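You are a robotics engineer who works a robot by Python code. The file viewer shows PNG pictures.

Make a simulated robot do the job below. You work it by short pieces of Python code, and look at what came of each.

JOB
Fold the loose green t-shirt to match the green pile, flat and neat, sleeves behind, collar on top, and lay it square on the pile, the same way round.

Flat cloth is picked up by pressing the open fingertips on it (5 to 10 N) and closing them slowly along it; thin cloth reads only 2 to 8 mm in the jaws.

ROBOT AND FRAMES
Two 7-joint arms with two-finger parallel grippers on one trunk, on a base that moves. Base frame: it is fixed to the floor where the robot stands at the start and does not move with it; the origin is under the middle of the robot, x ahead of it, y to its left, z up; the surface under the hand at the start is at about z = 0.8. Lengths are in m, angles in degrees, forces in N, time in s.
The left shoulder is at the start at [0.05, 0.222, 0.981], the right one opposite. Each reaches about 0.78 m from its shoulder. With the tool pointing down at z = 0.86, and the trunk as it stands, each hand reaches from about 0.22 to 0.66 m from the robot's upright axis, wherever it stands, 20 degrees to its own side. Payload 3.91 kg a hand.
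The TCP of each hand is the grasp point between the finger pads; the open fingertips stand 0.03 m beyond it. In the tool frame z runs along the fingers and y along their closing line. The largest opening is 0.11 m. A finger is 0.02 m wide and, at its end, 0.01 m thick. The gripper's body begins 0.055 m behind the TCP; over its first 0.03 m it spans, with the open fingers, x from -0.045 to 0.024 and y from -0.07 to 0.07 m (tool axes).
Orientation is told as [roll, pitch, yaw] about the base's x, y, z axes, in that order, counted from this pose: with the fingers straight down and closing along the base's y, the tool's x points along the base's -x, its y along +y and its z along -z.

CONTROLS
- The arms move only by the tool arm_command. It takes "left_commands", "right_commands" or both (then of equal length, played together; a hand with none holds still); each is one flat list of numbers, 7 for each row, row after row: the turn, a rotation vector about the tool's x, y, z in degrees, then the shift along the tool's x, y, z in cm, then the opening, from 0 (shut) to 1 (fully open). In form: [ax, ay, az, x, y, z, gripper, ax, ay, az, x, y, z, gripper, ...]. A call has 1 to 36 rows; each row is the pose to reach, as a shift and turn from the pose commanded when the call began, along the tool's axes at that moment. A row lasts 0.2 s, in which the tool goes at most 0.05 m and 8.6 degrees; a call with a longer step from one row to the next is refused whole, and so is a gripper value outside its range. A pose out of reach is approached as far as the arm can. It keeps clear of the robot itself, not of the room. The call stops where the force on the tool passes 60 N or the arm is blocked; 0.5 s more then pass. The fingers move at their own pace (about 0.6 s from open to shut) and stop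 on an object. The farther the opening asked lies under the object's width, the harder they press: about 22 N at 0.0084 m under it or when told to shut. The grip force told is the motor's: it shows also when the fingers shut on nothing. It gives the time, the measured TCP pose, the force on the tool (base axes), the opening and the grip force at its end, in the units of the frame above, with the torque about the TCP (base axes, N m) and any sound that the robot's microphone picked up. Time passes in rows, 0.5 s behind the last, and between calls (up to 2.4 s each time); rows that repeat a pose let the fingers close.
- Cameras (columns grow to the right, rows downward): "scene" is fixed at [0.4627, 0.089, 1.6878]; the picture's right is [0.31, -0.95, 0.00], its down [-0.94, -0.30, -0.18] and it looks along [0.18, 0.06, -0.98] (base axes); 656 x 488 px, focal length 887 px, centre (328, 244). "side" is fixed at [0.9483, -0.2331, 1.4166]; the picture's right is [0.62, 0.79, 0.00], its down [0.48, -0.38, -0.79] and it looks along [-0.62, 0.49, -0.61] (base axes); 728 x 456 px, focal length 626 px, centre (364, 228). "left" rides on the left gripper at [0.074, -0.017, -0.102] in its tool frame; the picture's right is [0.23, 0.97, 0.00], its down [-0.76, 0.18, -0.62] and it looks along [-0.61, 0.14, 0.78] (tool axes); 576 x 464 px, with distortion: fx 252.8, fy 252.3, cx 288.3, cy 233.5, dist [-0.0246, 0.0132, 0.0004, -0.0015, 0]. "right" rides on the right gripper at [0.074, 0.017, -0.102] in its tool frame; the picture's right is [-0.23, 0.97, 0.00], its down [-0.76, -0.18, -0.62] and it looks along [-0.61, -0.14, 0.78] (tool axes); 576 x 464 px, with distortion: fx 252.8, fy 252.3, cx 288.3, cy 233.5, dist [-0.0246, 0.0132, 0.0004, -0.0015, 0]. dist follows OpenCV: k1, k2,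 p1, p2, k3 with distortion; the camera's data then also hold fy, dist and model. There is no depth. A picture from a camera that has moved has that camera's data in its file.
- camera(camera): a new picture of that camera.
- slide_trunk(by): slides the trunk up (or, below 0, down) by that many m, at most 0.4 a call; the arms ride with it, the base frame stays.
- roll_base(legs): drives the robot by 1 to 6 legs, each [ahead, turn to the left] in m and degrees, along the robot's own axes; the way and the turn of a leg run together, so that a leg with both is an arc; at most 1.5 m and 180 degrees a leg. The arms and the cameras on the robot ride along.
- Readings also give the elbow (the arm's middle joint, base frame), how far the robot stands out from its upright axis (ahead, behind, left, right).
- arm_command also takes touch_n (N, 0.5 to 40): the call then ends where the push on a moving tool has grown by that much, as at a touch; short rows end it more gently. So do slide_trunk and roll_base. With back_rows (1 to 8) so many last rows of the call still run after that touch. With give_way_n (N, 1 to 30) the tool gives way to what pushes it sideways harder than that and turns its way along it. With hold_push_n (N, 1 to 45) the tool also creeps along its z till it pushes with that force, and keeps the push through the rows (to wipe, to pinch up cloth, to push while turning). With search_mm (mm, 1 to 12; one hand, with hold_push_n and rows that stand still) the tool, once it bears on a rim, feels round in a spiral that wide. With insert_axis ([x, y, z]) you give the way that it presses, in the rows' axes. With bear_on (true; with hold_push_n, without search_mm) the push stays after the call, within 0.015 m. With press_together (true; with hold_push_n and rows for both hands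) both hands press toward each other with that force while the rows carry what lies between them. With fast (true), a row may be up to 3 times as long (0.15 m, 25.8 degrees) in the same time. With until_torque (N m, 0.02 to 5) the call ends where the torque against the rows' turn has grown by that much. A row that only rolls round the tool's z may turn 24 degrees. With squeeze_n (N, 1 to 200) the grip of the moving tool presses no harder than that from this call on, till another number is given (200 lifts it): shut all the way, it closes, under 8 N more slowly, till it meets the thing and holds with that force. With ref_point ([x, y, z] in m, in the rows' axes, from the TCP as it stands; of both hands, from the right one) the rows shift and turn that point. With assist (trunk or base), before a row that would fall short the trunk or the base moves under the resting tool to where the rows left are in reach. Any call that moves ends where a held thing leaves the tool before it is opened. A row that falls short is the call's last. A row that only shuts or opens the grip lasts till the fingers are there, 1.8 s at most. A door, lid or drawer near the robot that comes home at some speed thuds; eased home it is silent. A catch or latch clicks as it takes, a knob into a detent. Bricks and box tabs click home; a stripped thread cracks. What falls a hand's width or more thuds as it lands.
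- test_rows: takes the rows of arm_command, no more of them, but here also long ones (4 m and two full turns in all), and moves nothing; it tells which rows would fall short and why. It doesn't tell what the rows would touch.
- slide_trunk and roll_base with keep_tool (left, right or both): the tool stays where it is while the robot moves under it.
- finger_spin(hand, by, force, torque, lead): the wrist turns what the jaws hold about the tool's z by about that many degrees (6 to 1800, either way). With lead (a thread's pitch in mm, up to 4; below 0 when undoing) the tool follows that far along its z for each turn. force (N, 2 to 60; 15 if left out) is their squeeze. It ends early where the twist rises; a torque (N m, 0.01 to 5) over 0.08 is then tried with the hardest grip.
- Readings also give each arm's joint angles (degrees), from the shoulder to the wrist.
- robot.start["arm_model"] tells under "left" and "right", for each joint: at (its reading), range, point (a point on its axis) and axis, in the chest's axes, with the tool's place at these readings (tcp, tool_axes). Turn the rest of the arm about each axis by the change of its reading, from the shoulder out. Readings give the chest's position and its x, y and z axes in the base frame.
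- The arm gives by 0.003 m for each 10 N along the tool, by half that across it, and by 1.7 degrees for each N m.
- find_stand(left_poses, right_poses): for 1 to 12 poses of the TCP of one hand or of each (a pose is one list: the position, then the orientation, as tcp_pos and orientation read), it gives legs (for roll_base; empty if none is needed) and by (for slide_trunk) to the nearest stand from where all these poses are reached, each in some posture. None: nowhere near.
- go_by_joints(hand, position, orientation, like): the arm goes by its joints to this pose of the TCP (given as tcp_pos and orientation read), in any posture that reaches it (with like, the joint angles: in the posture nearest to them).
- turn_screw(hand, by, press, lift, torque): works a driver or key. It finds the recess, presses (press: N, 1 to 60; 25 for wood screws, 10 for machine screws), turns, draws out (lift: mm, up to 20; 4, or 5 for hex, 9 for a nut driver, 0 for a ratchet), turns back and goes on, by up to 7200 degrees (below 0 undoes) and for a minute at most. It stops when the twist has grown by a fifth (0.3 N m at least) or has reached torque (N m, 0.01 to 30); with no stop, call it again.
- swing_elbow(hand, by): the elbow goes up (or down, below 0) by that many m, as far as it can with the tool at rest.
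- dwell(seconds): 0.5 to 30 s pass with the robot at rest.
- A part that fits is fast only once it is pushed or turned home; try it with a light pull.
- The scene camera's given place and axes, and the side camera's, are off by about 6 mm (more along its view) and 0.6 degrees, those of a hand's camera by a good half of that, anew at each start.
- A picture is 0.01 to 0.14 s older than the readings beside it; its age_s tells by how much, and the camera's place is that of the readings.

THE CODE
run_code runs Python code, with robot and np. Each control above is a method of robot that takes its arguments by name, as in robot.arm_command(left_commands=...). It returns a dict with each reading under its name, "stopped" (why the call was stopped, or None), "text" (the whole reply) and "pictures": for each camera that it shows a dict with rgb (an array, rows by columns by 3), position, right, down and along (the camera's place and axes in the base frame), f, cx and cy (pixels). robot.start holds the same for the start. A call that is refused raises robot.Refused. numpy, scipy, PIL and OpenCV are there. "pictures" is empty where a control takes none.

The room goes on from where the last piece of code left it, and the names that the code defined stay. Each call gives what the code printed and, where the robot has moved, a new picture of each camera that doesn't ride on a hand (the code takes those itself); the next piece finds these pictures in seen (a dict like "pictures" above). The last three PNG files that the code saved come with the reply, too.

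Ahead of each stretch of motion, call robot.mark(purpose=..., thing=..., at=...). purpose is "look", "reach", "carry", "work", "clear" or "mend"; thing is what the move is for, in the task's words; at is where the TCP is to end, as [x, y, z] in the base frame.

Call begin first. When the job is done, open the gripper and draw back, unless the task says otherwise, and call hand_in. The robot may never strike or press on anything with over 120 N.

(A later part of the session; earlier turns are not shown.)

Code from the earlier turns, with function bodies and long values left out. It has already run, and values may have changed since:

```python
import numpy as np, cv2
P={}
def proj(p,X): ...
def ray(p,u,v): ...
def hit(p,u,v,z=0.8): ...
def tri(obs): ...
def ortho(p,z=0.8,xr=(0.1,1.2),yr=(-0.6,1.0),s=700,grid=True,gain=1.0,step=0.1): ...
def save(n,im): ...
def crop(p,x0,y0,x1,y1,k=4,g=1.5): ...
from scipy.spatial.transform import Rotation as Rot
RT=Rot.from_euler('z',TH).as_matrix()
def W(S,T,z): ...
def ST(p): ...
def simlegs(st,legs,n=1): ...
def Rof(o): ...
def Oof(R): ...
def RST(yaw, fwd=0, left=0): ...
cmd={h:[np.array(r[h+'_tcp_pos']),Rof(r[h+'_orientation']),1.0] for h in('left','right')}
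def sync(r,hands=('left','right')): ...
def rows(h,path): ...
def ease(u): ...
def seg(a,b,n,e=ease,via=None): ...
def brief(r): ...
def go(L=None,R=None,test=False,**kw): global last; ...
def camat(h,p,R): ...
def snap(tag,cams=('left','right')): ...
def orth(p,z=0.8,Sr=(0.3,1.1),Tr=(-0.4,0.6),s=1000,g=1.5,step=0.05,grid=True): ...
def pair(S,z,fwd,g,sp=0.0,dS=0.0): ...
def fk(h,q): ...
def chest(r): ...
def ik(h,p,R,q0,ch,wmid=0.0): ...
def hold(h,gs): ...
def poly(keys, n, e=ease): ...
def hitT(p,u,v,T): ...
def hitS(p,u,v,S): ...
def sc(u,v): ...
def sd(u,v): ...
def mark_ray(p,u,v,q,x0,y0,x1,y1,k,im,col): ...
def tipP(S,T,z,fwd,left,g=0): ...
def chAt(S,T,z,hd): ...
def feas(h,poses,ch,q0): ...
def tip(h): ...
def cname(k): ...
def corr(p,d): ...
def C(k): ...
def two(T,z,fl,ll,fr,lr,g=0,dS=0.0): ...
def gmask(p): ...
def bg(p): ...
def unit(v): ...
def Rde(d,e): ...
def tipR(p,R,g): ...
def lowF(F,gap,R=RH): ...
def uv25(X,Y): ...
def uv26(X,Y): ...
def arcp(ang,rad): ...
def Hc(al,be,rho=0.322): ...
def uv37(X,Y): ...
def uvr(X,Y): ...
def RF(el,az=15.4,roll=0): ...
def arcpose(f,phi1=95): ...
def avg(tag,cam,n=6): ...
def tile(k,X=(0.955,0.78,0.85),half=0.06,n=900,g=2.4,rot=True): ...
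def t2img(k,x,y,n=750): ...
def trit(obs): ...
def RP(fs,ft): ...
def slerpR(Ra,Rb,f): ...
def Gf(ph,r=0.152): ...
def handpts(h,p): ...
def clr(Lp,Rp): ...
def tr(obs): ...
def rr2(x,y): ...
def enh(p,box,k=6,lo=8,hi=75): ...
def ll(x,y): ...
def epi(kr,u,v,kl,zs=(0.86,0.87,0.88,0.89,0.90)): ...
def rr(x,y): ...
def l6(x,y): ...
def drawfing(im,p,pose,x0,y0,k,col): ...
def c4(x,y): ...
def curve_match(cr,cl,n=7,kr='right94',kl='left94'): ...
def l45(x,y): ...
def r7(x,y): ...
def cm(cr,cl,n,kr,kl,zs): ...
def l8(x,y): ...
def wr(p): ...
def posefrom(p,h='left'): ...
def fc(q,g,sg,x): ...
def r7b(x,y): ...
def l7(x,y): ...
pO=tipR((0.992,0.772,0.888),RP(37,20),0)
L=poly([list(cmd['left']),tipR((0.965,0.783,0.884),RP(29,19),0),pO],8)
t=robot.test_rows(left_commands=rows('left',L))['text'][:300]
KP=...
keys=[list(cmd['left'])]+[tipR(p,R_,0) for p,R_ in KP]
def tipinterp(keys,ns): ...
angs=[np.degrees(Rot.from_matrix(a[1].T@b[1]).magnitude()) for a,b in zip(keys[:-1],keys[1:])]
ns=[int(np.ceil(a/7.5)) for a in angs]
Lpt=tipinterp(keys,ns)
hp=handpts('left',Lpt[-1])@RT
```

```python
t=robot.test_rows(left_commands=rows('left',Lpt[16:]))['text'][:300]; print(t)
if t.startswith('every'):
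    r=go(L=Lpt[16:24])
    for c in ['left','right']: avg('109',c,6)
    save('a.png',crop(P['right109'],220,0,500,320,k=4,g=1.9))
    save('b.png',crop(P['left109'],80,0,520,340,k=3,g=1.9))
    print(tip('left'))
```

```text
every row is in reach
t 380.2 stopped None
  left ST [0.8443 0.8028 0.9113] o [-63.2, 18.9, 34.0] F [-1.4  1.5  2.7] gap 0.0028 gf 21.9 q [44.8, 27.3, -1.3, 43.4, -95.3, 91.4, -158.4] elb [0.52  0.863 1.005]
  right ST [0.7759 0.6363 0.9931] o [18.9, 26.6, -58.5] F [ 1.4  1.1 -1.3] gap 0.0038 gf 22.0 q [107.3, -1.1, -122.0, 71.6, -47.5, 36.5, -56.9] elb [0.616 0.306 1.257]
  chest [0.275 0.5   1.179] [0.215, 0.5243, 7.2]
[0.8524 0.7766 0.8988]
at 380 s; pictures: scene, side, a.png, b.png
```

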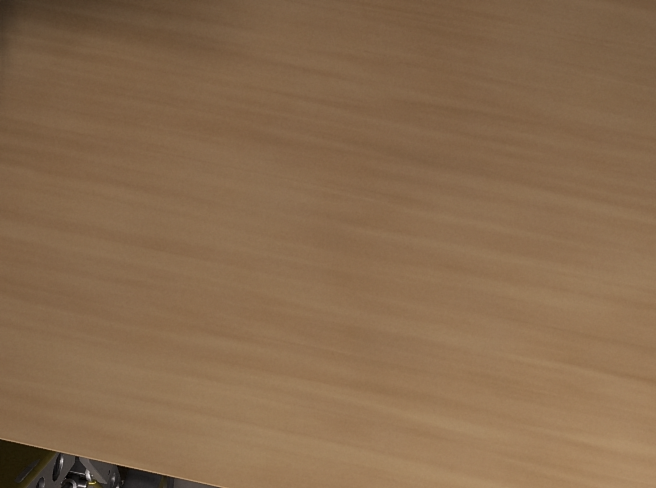

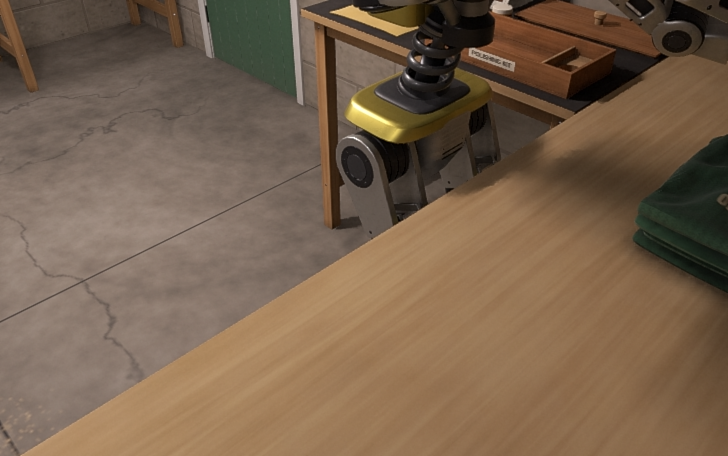

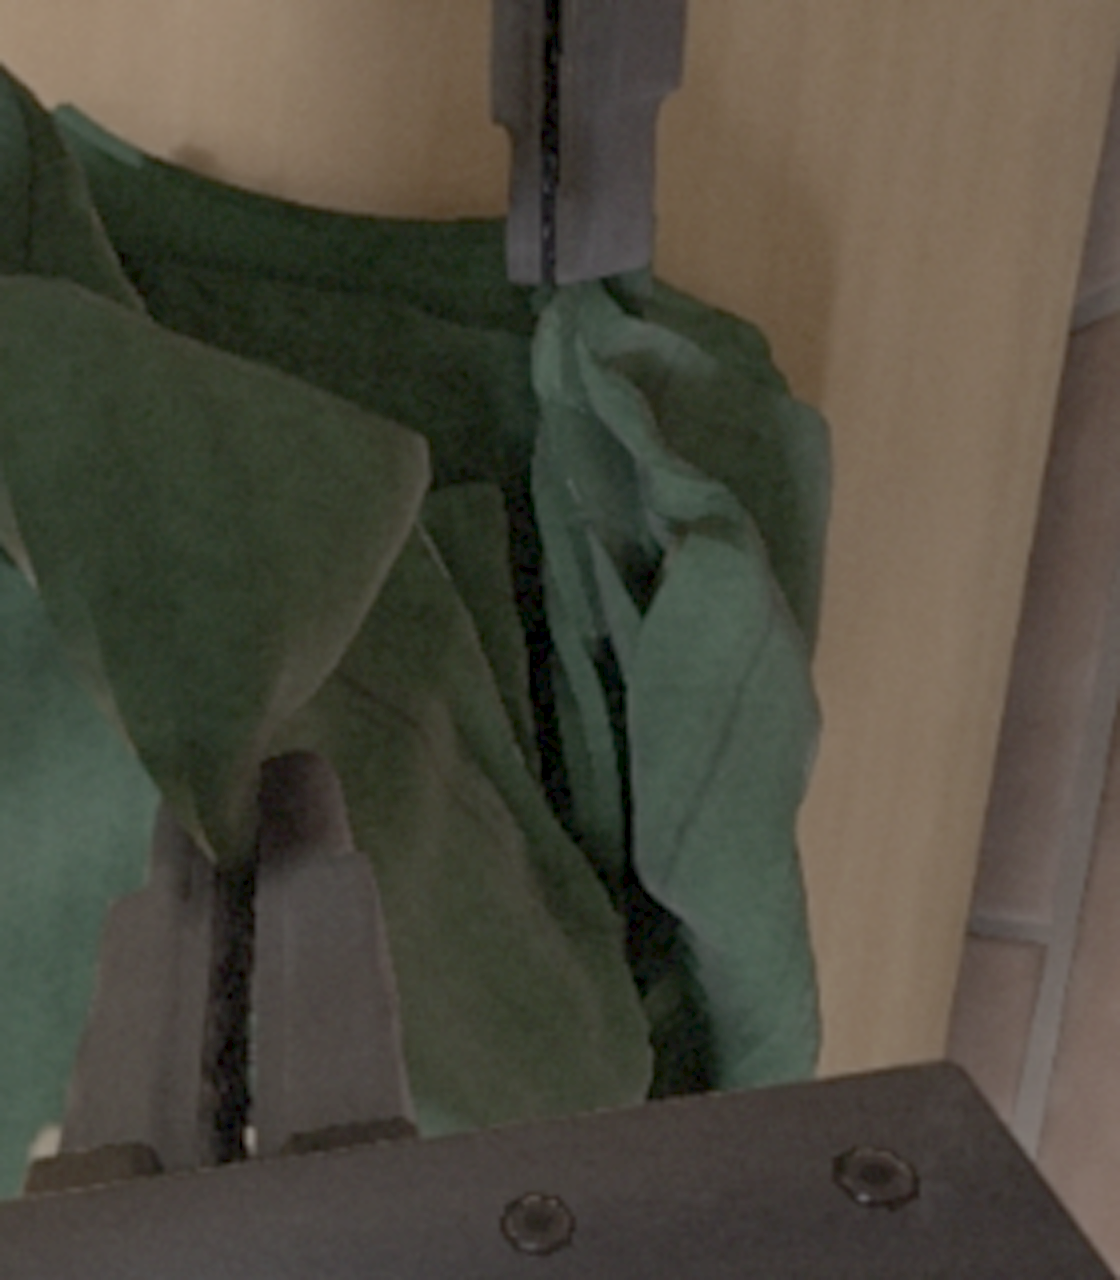

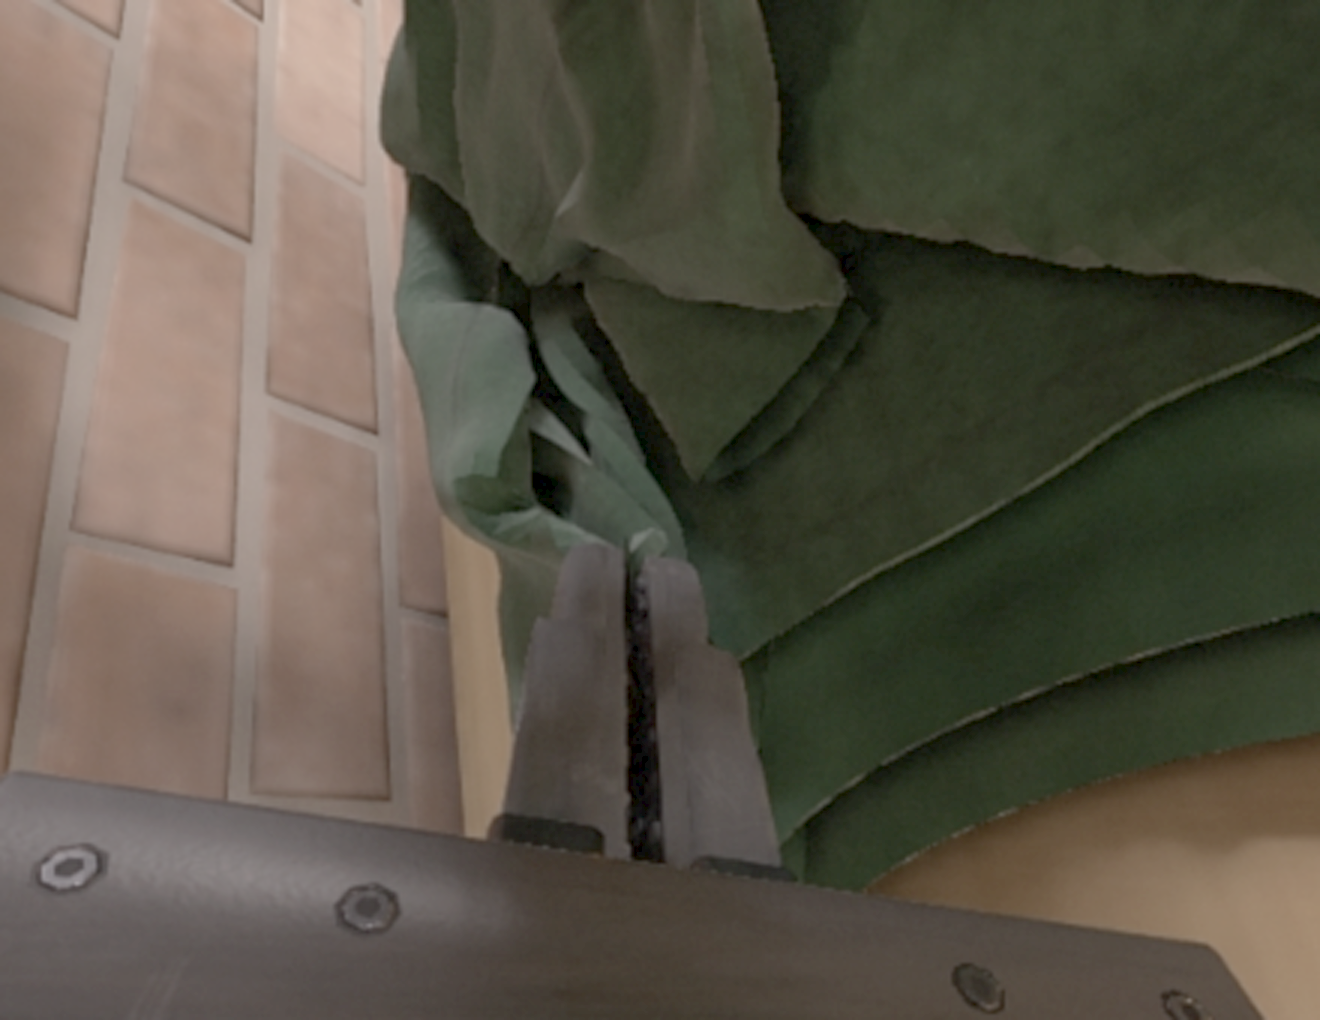

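```python
def r4(x,y): return (220+x/4+3,y/4-4)
def l3(x,y): return (80+x/3,y/3)
print(tr([('right109',*r4(750,522)),('left109',*l3(445,500))]),tr([('right109',*r4(640,870)),('left109',*l3(520,315))]))
pE=tipR((0.832,0.783,0.876),RF(27,22,160),0)
L=seg(list(cmd['left']),pE,6)
t=robot.test_rows(left_commands=rows('left',L))['text'][:300]; print(t,[round(float(handpts('left',l)[:,2].min()),3) for l in L])
hp=handpts('left',pE)@RT; print(np.round(hp[hp[:,2]<0.865],3))
```

```text
(array([0.8971, 0.7284, 0.9083]), [[1.0, -0.4], [0.9, -0.5]]) (array([0.8962, 0.6477, 0.8779]), [[-1.0, 0.1], [-0.9, 0.6]])
every row is in reach [0.859, 0.855, 0.852, 0.848, 0.845, 0.842]
[[0.834 0.791 0.863]
 [0.816 0.889 0.859]
 [0.807 0.894 0.842]
 [0.797 0.919 0.856]
 [0.788 0.883 0.849]
 [0.778 0.908 0.863]
 [0.769 0.871 0.856]
 [0.751 0.86  0.863]]
at 380 s; pictures: scene, side
```

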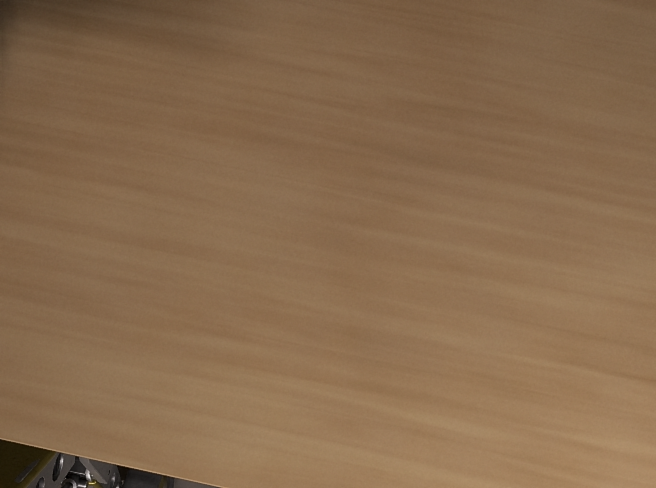

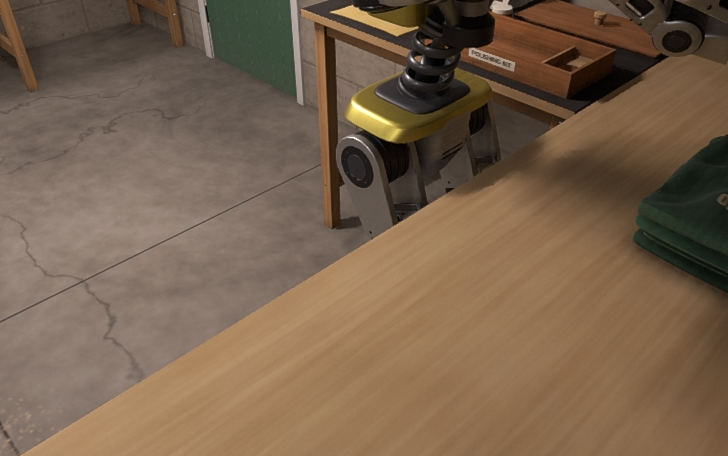

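```python
r=go(L=L)
for c in ['left','right']: avg('110',c,6)
save('a.png',crop(P['right110'],220,0,500,320,k=4,g=1.9))
save('b.png',crop(P['left110'],80,0,520,340,k=3,g=1.9))
```

```text
t 381.7 stopped None
  left ST [0.822  0.8084 0.8895] o [-61.8, 17.8, 37.6] F [0.2 0.6 2.2] gap 0.0032 gf 22.6 q [35.2, 28.7, 1.0, 54.4, -94.5, 87.8, -155.3] elb [0.486 0.87  0.977]
  right ST [0.7758 0.6362 0.9932] o [18.9, 26.6, -58.5] F [ 1.3  1.1 -1.3] gap 0.0038 gf 20.9 q [107.3, -1.1, -121.9, 71.6, -47.5, 36.6, -56.9] elb [0.616 0.306 1.257]
  chest [0.275 0.5   1.179] [0.215, 0.5243, 7.2]
at 382 s; pictures: scene, side, a.png, b.png
```

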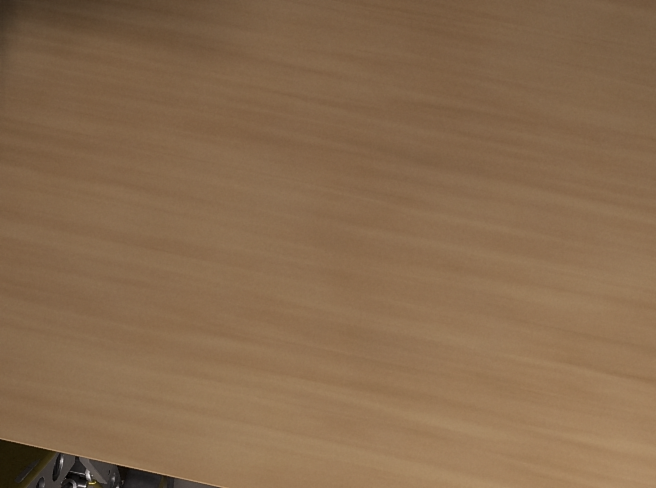

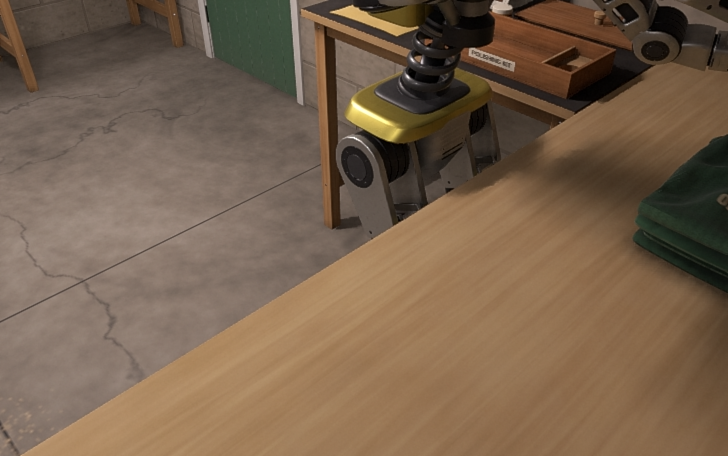

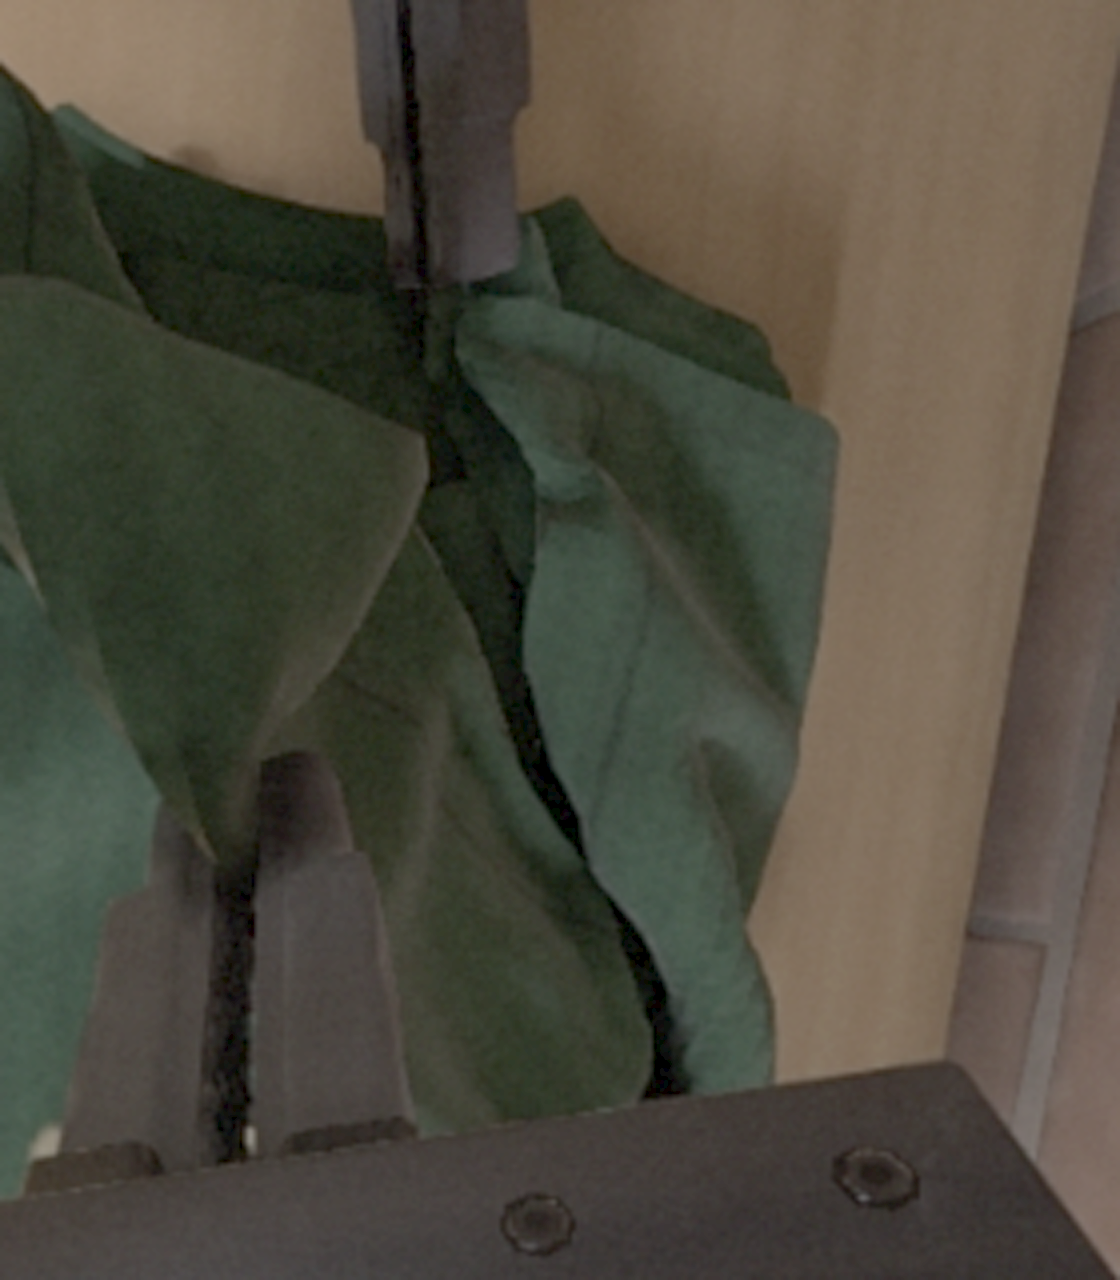

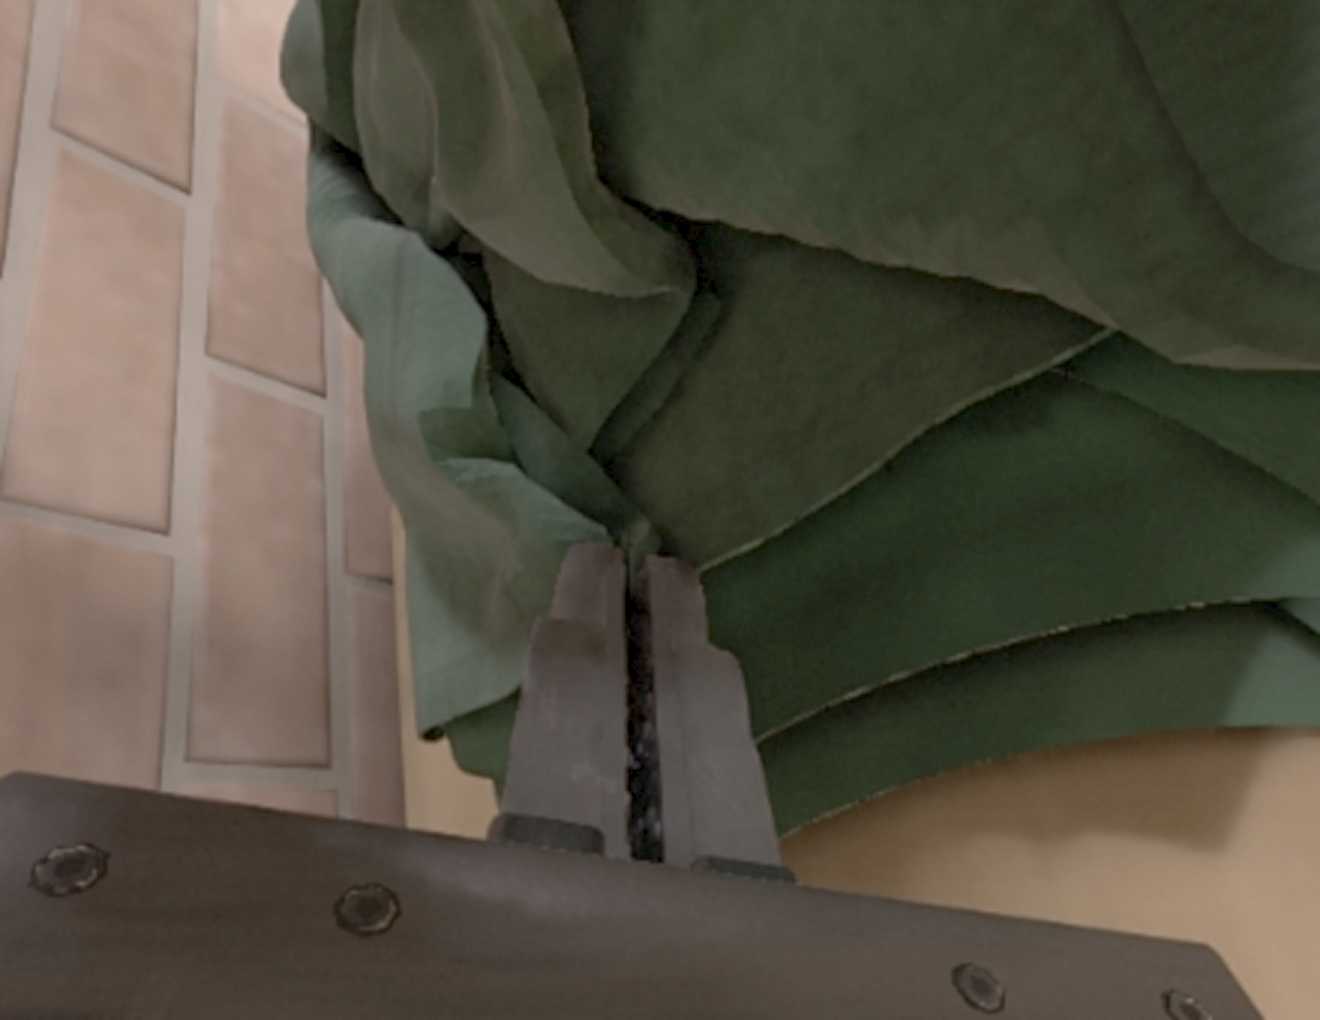

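```python
for n,a,b in [('hump',(592,462),(435,465)),('seam end',(590,850),(400,245)),('hem fold',(835,432),(425,735)),('free edge',(525,640),(487,325)),('seam mid',(645,600),(393,390)),('crease',(545,505),(478,412)),('tube',(760,960),(308,215))]:
    print(n,tr([('right110',*r4(*a)),('left110',*l3(*b))]))
for x,y in [(835,440),(820,600),(798,760),(750,920),(772,1040)]:
    print([np.round(ST(hit(P['right110'],*r4(x,y),z))[:2],3).tolist() for z in (0.86,0.875)])
```

```text
hump (array([0.8632, 0.7405, 0.8958]), [[0.6, -0.3], [0.6, -0.5]])
seam end (array([0.8784, 0.6533, 0.8903]), [[2.7, -1.0], [2.4, -2.2]])
hem fold (array([0.9547, 0.7736, 0.8556]), [[-0.7, 0.5], [-0.7, 0.5]])
free edge (array([0.8554, 0.7013, 0.8839]), [[-0.5, 0.2], [-0.6, 0.5]])
seam mid (array([0.8778, 0.7105, 0.8983]), [[-0.5, 0.3], [-0.5, 0.4]])
crease (array([0.8542, 0.7309, 0.8901]), [[-0.6, 0.3], [-0.7, 0.6]])
tube (array([0.9089, 0.6281, 0.9089]), [[-3.6, 1.0], [-2.9, 2.2]])
[[0.95, 0.767], [0.938, 0.76]]
[[0.952, 0.724], [0.94, 0.719]]
[[0.952, 0.679], [0.94, 0.678]]
[[0.944, 0.633], [0.933, 0.634]]
[[0.957, 0.598], [0.945, 0.601]]
at 382 s; pictures: none, as the robot has not moved
```

```python
Rr=cmd['left'][1]; t0=tip('left'); d0=ST(Rr[:,2])
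p1=tipR(t0+[0,0,0.004],Rr,0.15)
p2=tipR(t0+[0,0,0.006]-0.025*d0,Rr,0.17)
p3=tipR((0.835,0.825,0.925),RF(32,22,125),0.25)
L=[p1,p1]+tipinterp([p1,p2,p3],[3,6])
t=robot.test_rows(left_commands=rows('left',L))['text'][:300]; print(t,[round(float(handpts('left',l)[:,2].min()),3) for l in L])
if t.startswith('every'):
    robot.mark(purpose='clear',thing='lower far flap of the green t-shirt',at=[float(x) for x in p3[0]])
    r=go(L=L)
    for c in ['left','right']: avg('111',c,6)
    save('a.png',crop(P['right111'],220,0,500,320,k=4,g=1.9))
    save('b.png',crop(P['left111'],80,0,520,340,k=3,g=1.9))
```

```text
every row is in reach [0.846, 0.846, 0.851, 0.855, 0.86, 0.865, 0.872, 0.879, 0.887, 0.895, 0.905]
t 384.6 stopped None
  left ST [0.8258 0.849  0.9412] o [-42.4, 44.0, 65.3] F [0.4 3.4 2.2] gap 0.028 gf 0.0 q [42.1, 33.6, -0.1, 53.9, -97.1, 94.0, -115.5] elb [0.5   0.891 1.009]
  right ST [0.7757 0.6364 0.9932] o [18.9, 26.6, -58.5] F [ 1.4  1.  -1.3] gap 0.0038 gf 22.1 q [107.3, -1.1, -122.0, 71.6, -47.6, 36.5, -56.9] elb [0.616 0.306 1.258]
  chest [0.275 0.5   1.179] [0.215, 0.5243, 7.3]
at 385 s; pictures: scene, side, a.png, b.png
```

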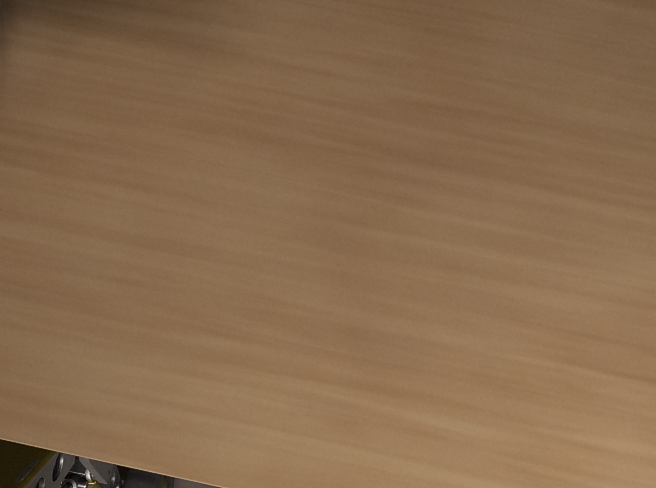

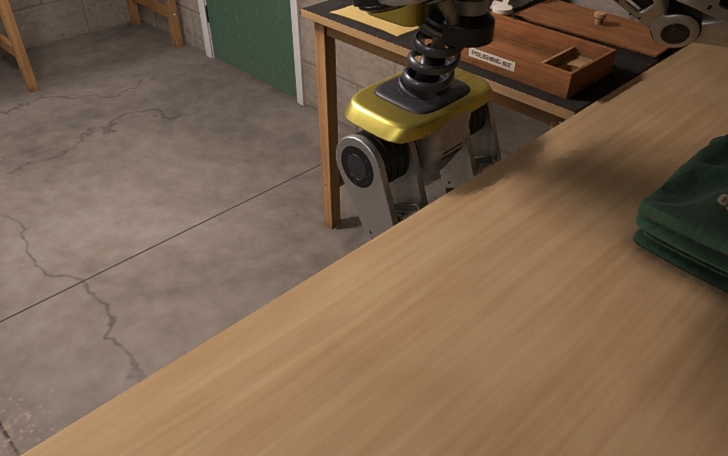

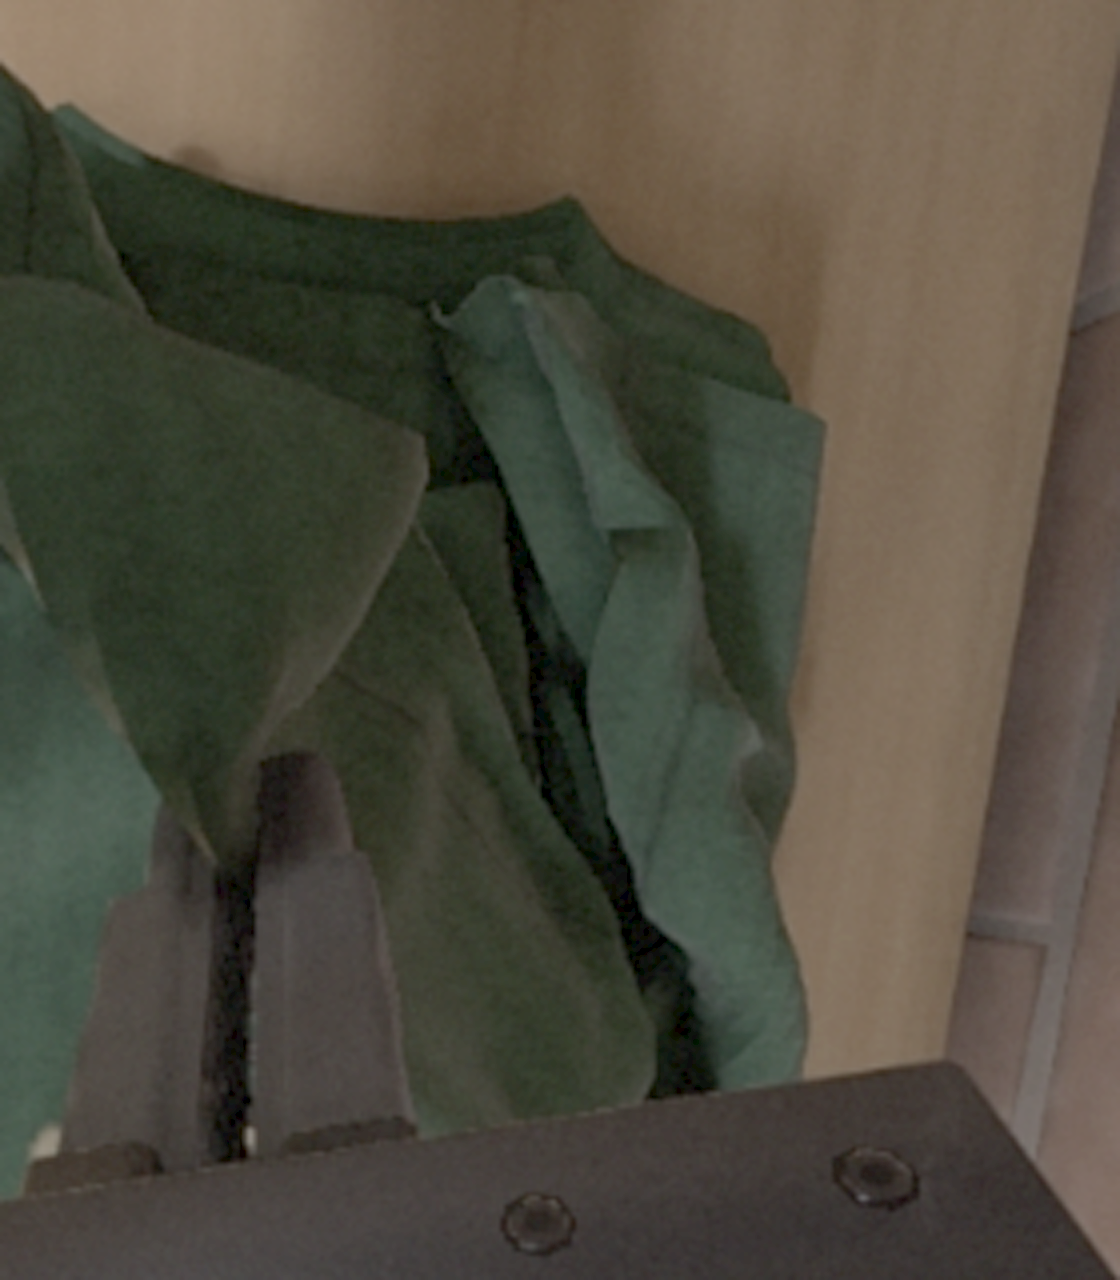

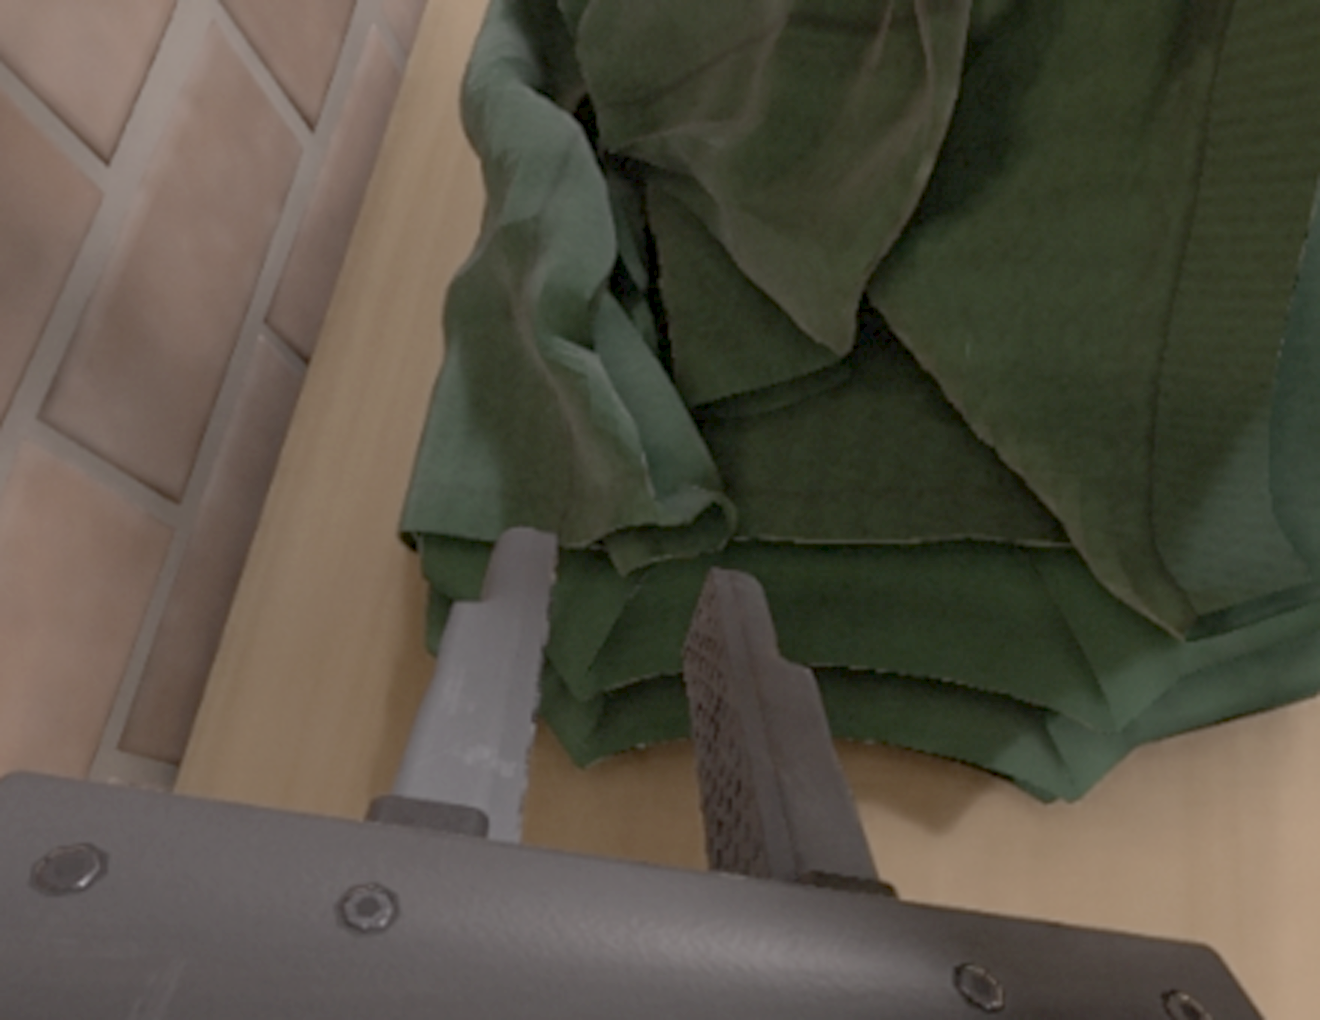

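```python
for c in ['scene','side','left','right']:
    avg('120',c,4)
print(cmd)
save('a.png',crop(P['scene120'],0,0,656,488,k=2))
save('b.png',crop(P['side120'],0,0,728,456,k=2))
save('c.png',np.hstack([np.array(crop(P['left120'],0,0,576,464,k=1.7)),np.array(crop(P['right120'],0,0,576,464,k=1.7))]) if False else crop(P['left120'],0,0,576,464,k=2))
```

```text
{'left': [array([0.72899421, 0.93277564, 0.94089758]), array([[-0.30036796, -0.86555295,  0.40074578],
       [-0.65360411, -0.11921944, -0.74738771],
       [ 0.69468033, -0.4864204 , -0.52991926]]), 0.25], 'right': [array([0.7019511 , 0.71634284, 0.99291605]), array([[-0.46456053,  0.88378284,  0.05577997],
       [ 0.76307876,  0.36755976,  0.53161135],
       [ 0.44932651,  0.28953016, -0.84514967]]), 0.0]}
at 385 s; pictures: a.png, b.png, c.png
```

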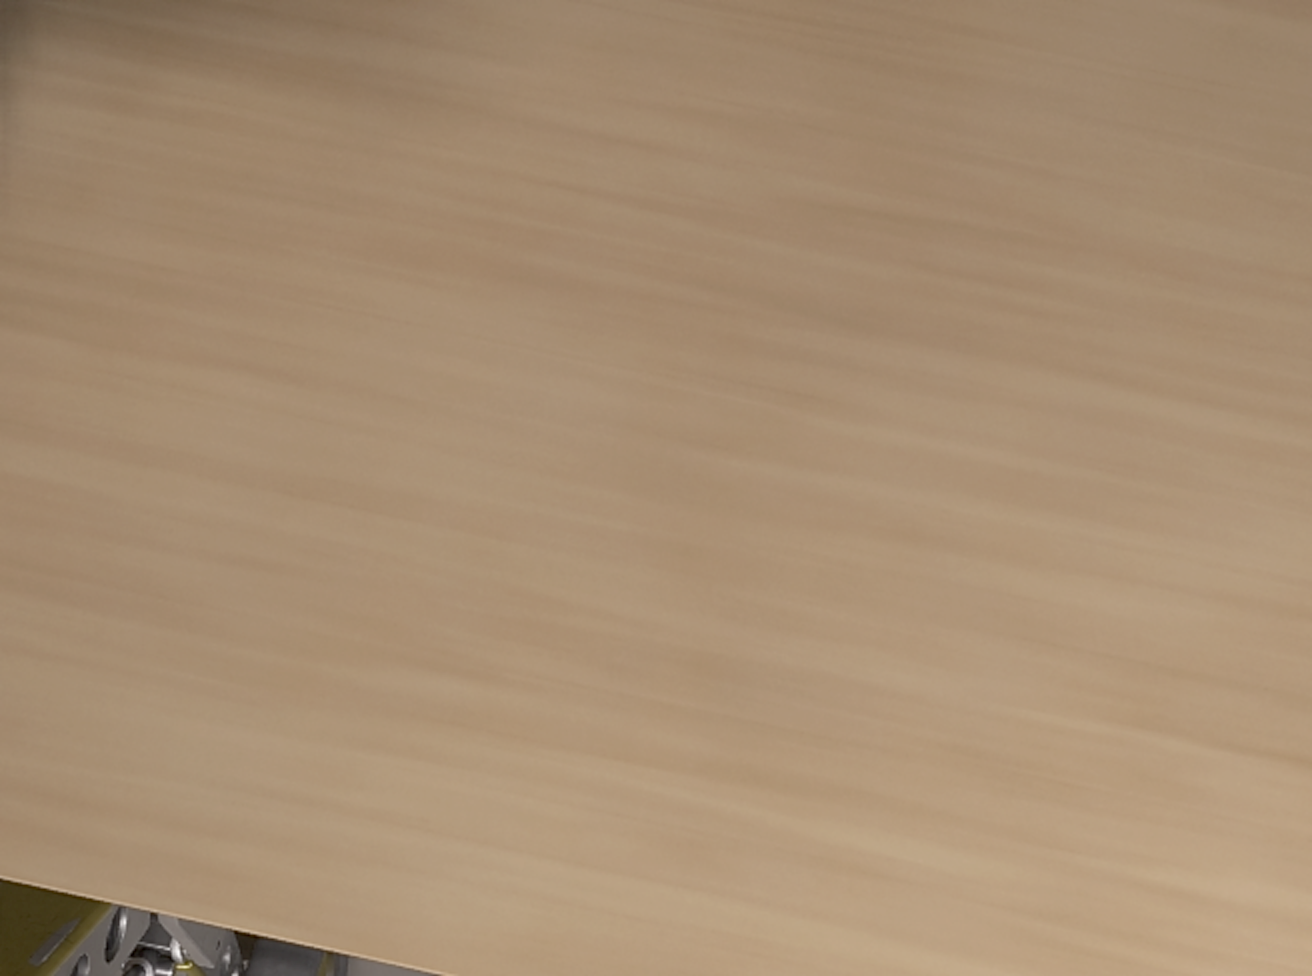

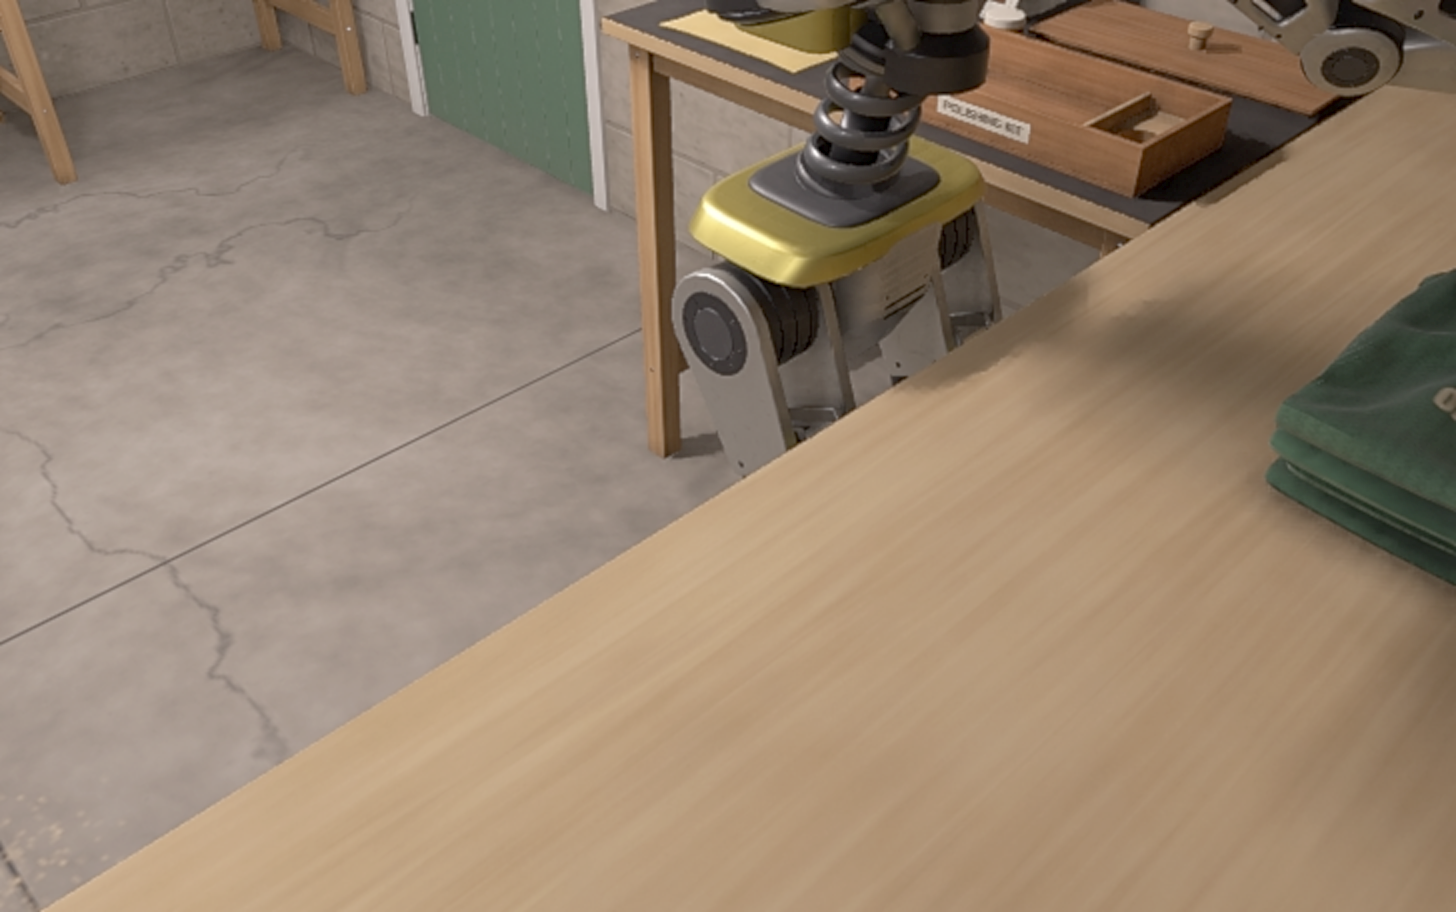

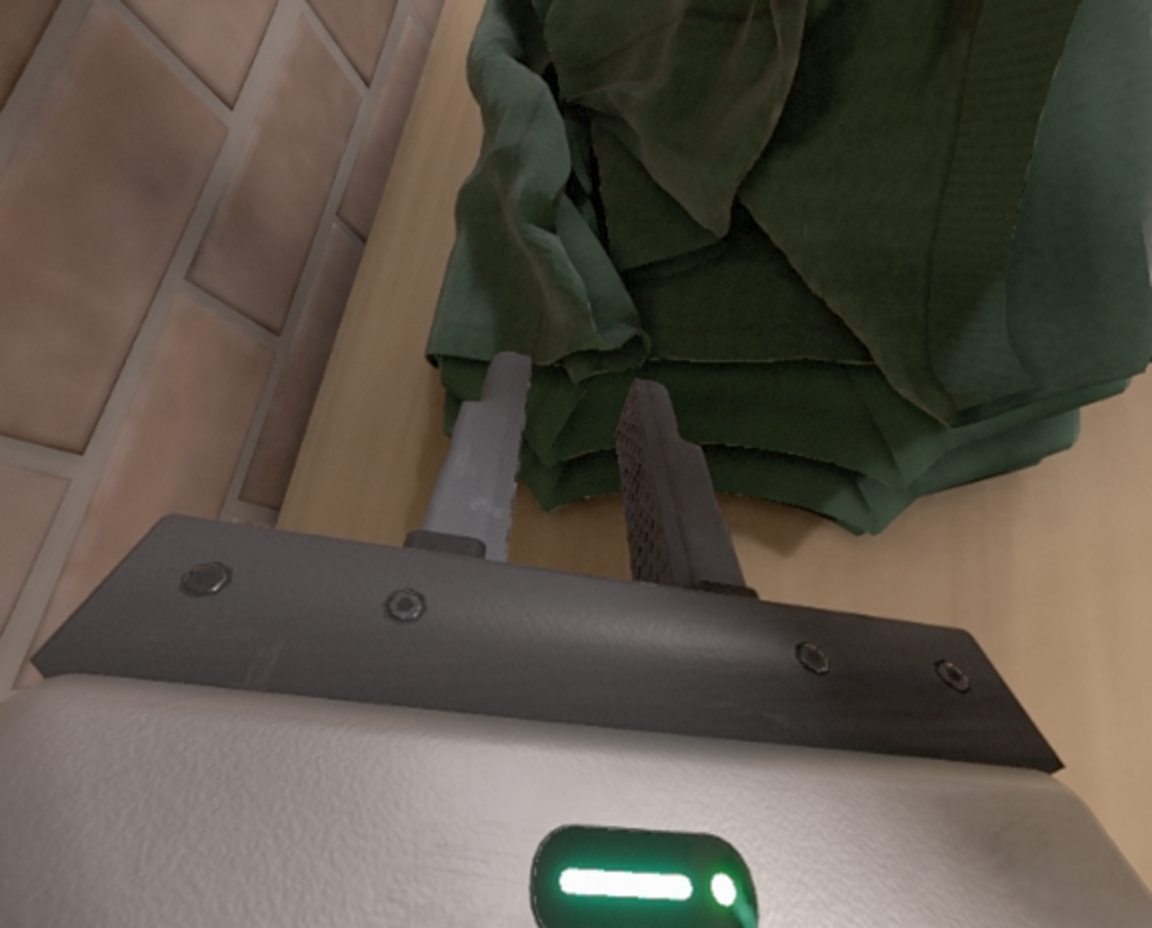

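```python
save('a.png',crop(P['right120'],0,0,576,464,k=2,g=1.8))
save('b.png',enh(P['left120'],(180,0,576,280),k=4,lo=3,hi=90))
save('c.png',enh(P['right120'],(150,0,576,330),k=3,lo=3,hi=110))
print([k for k in P.keys()][-40:])
```

```text
['right93', 'left94', 'right94', 'side94', 'left95', 'left96', 'right96', 'left97', 'right97', 'left98', 'left99', 'right99', 'left100', 'right100', 'left101', 'right101', 'left102', 'right102', 'left103', 'right103', 'left104', 'right104', 'left105', 'right105', 'left106', 'right106', 'left107', 'right107', 'left108', 'right108', 'left109', 'right109', 'left110', 'right110', 'left111', 'right111', 'scene120', 'side120', 'left120', 'right120']
at 385 s; pictures: a.png, b.png, c.png
```

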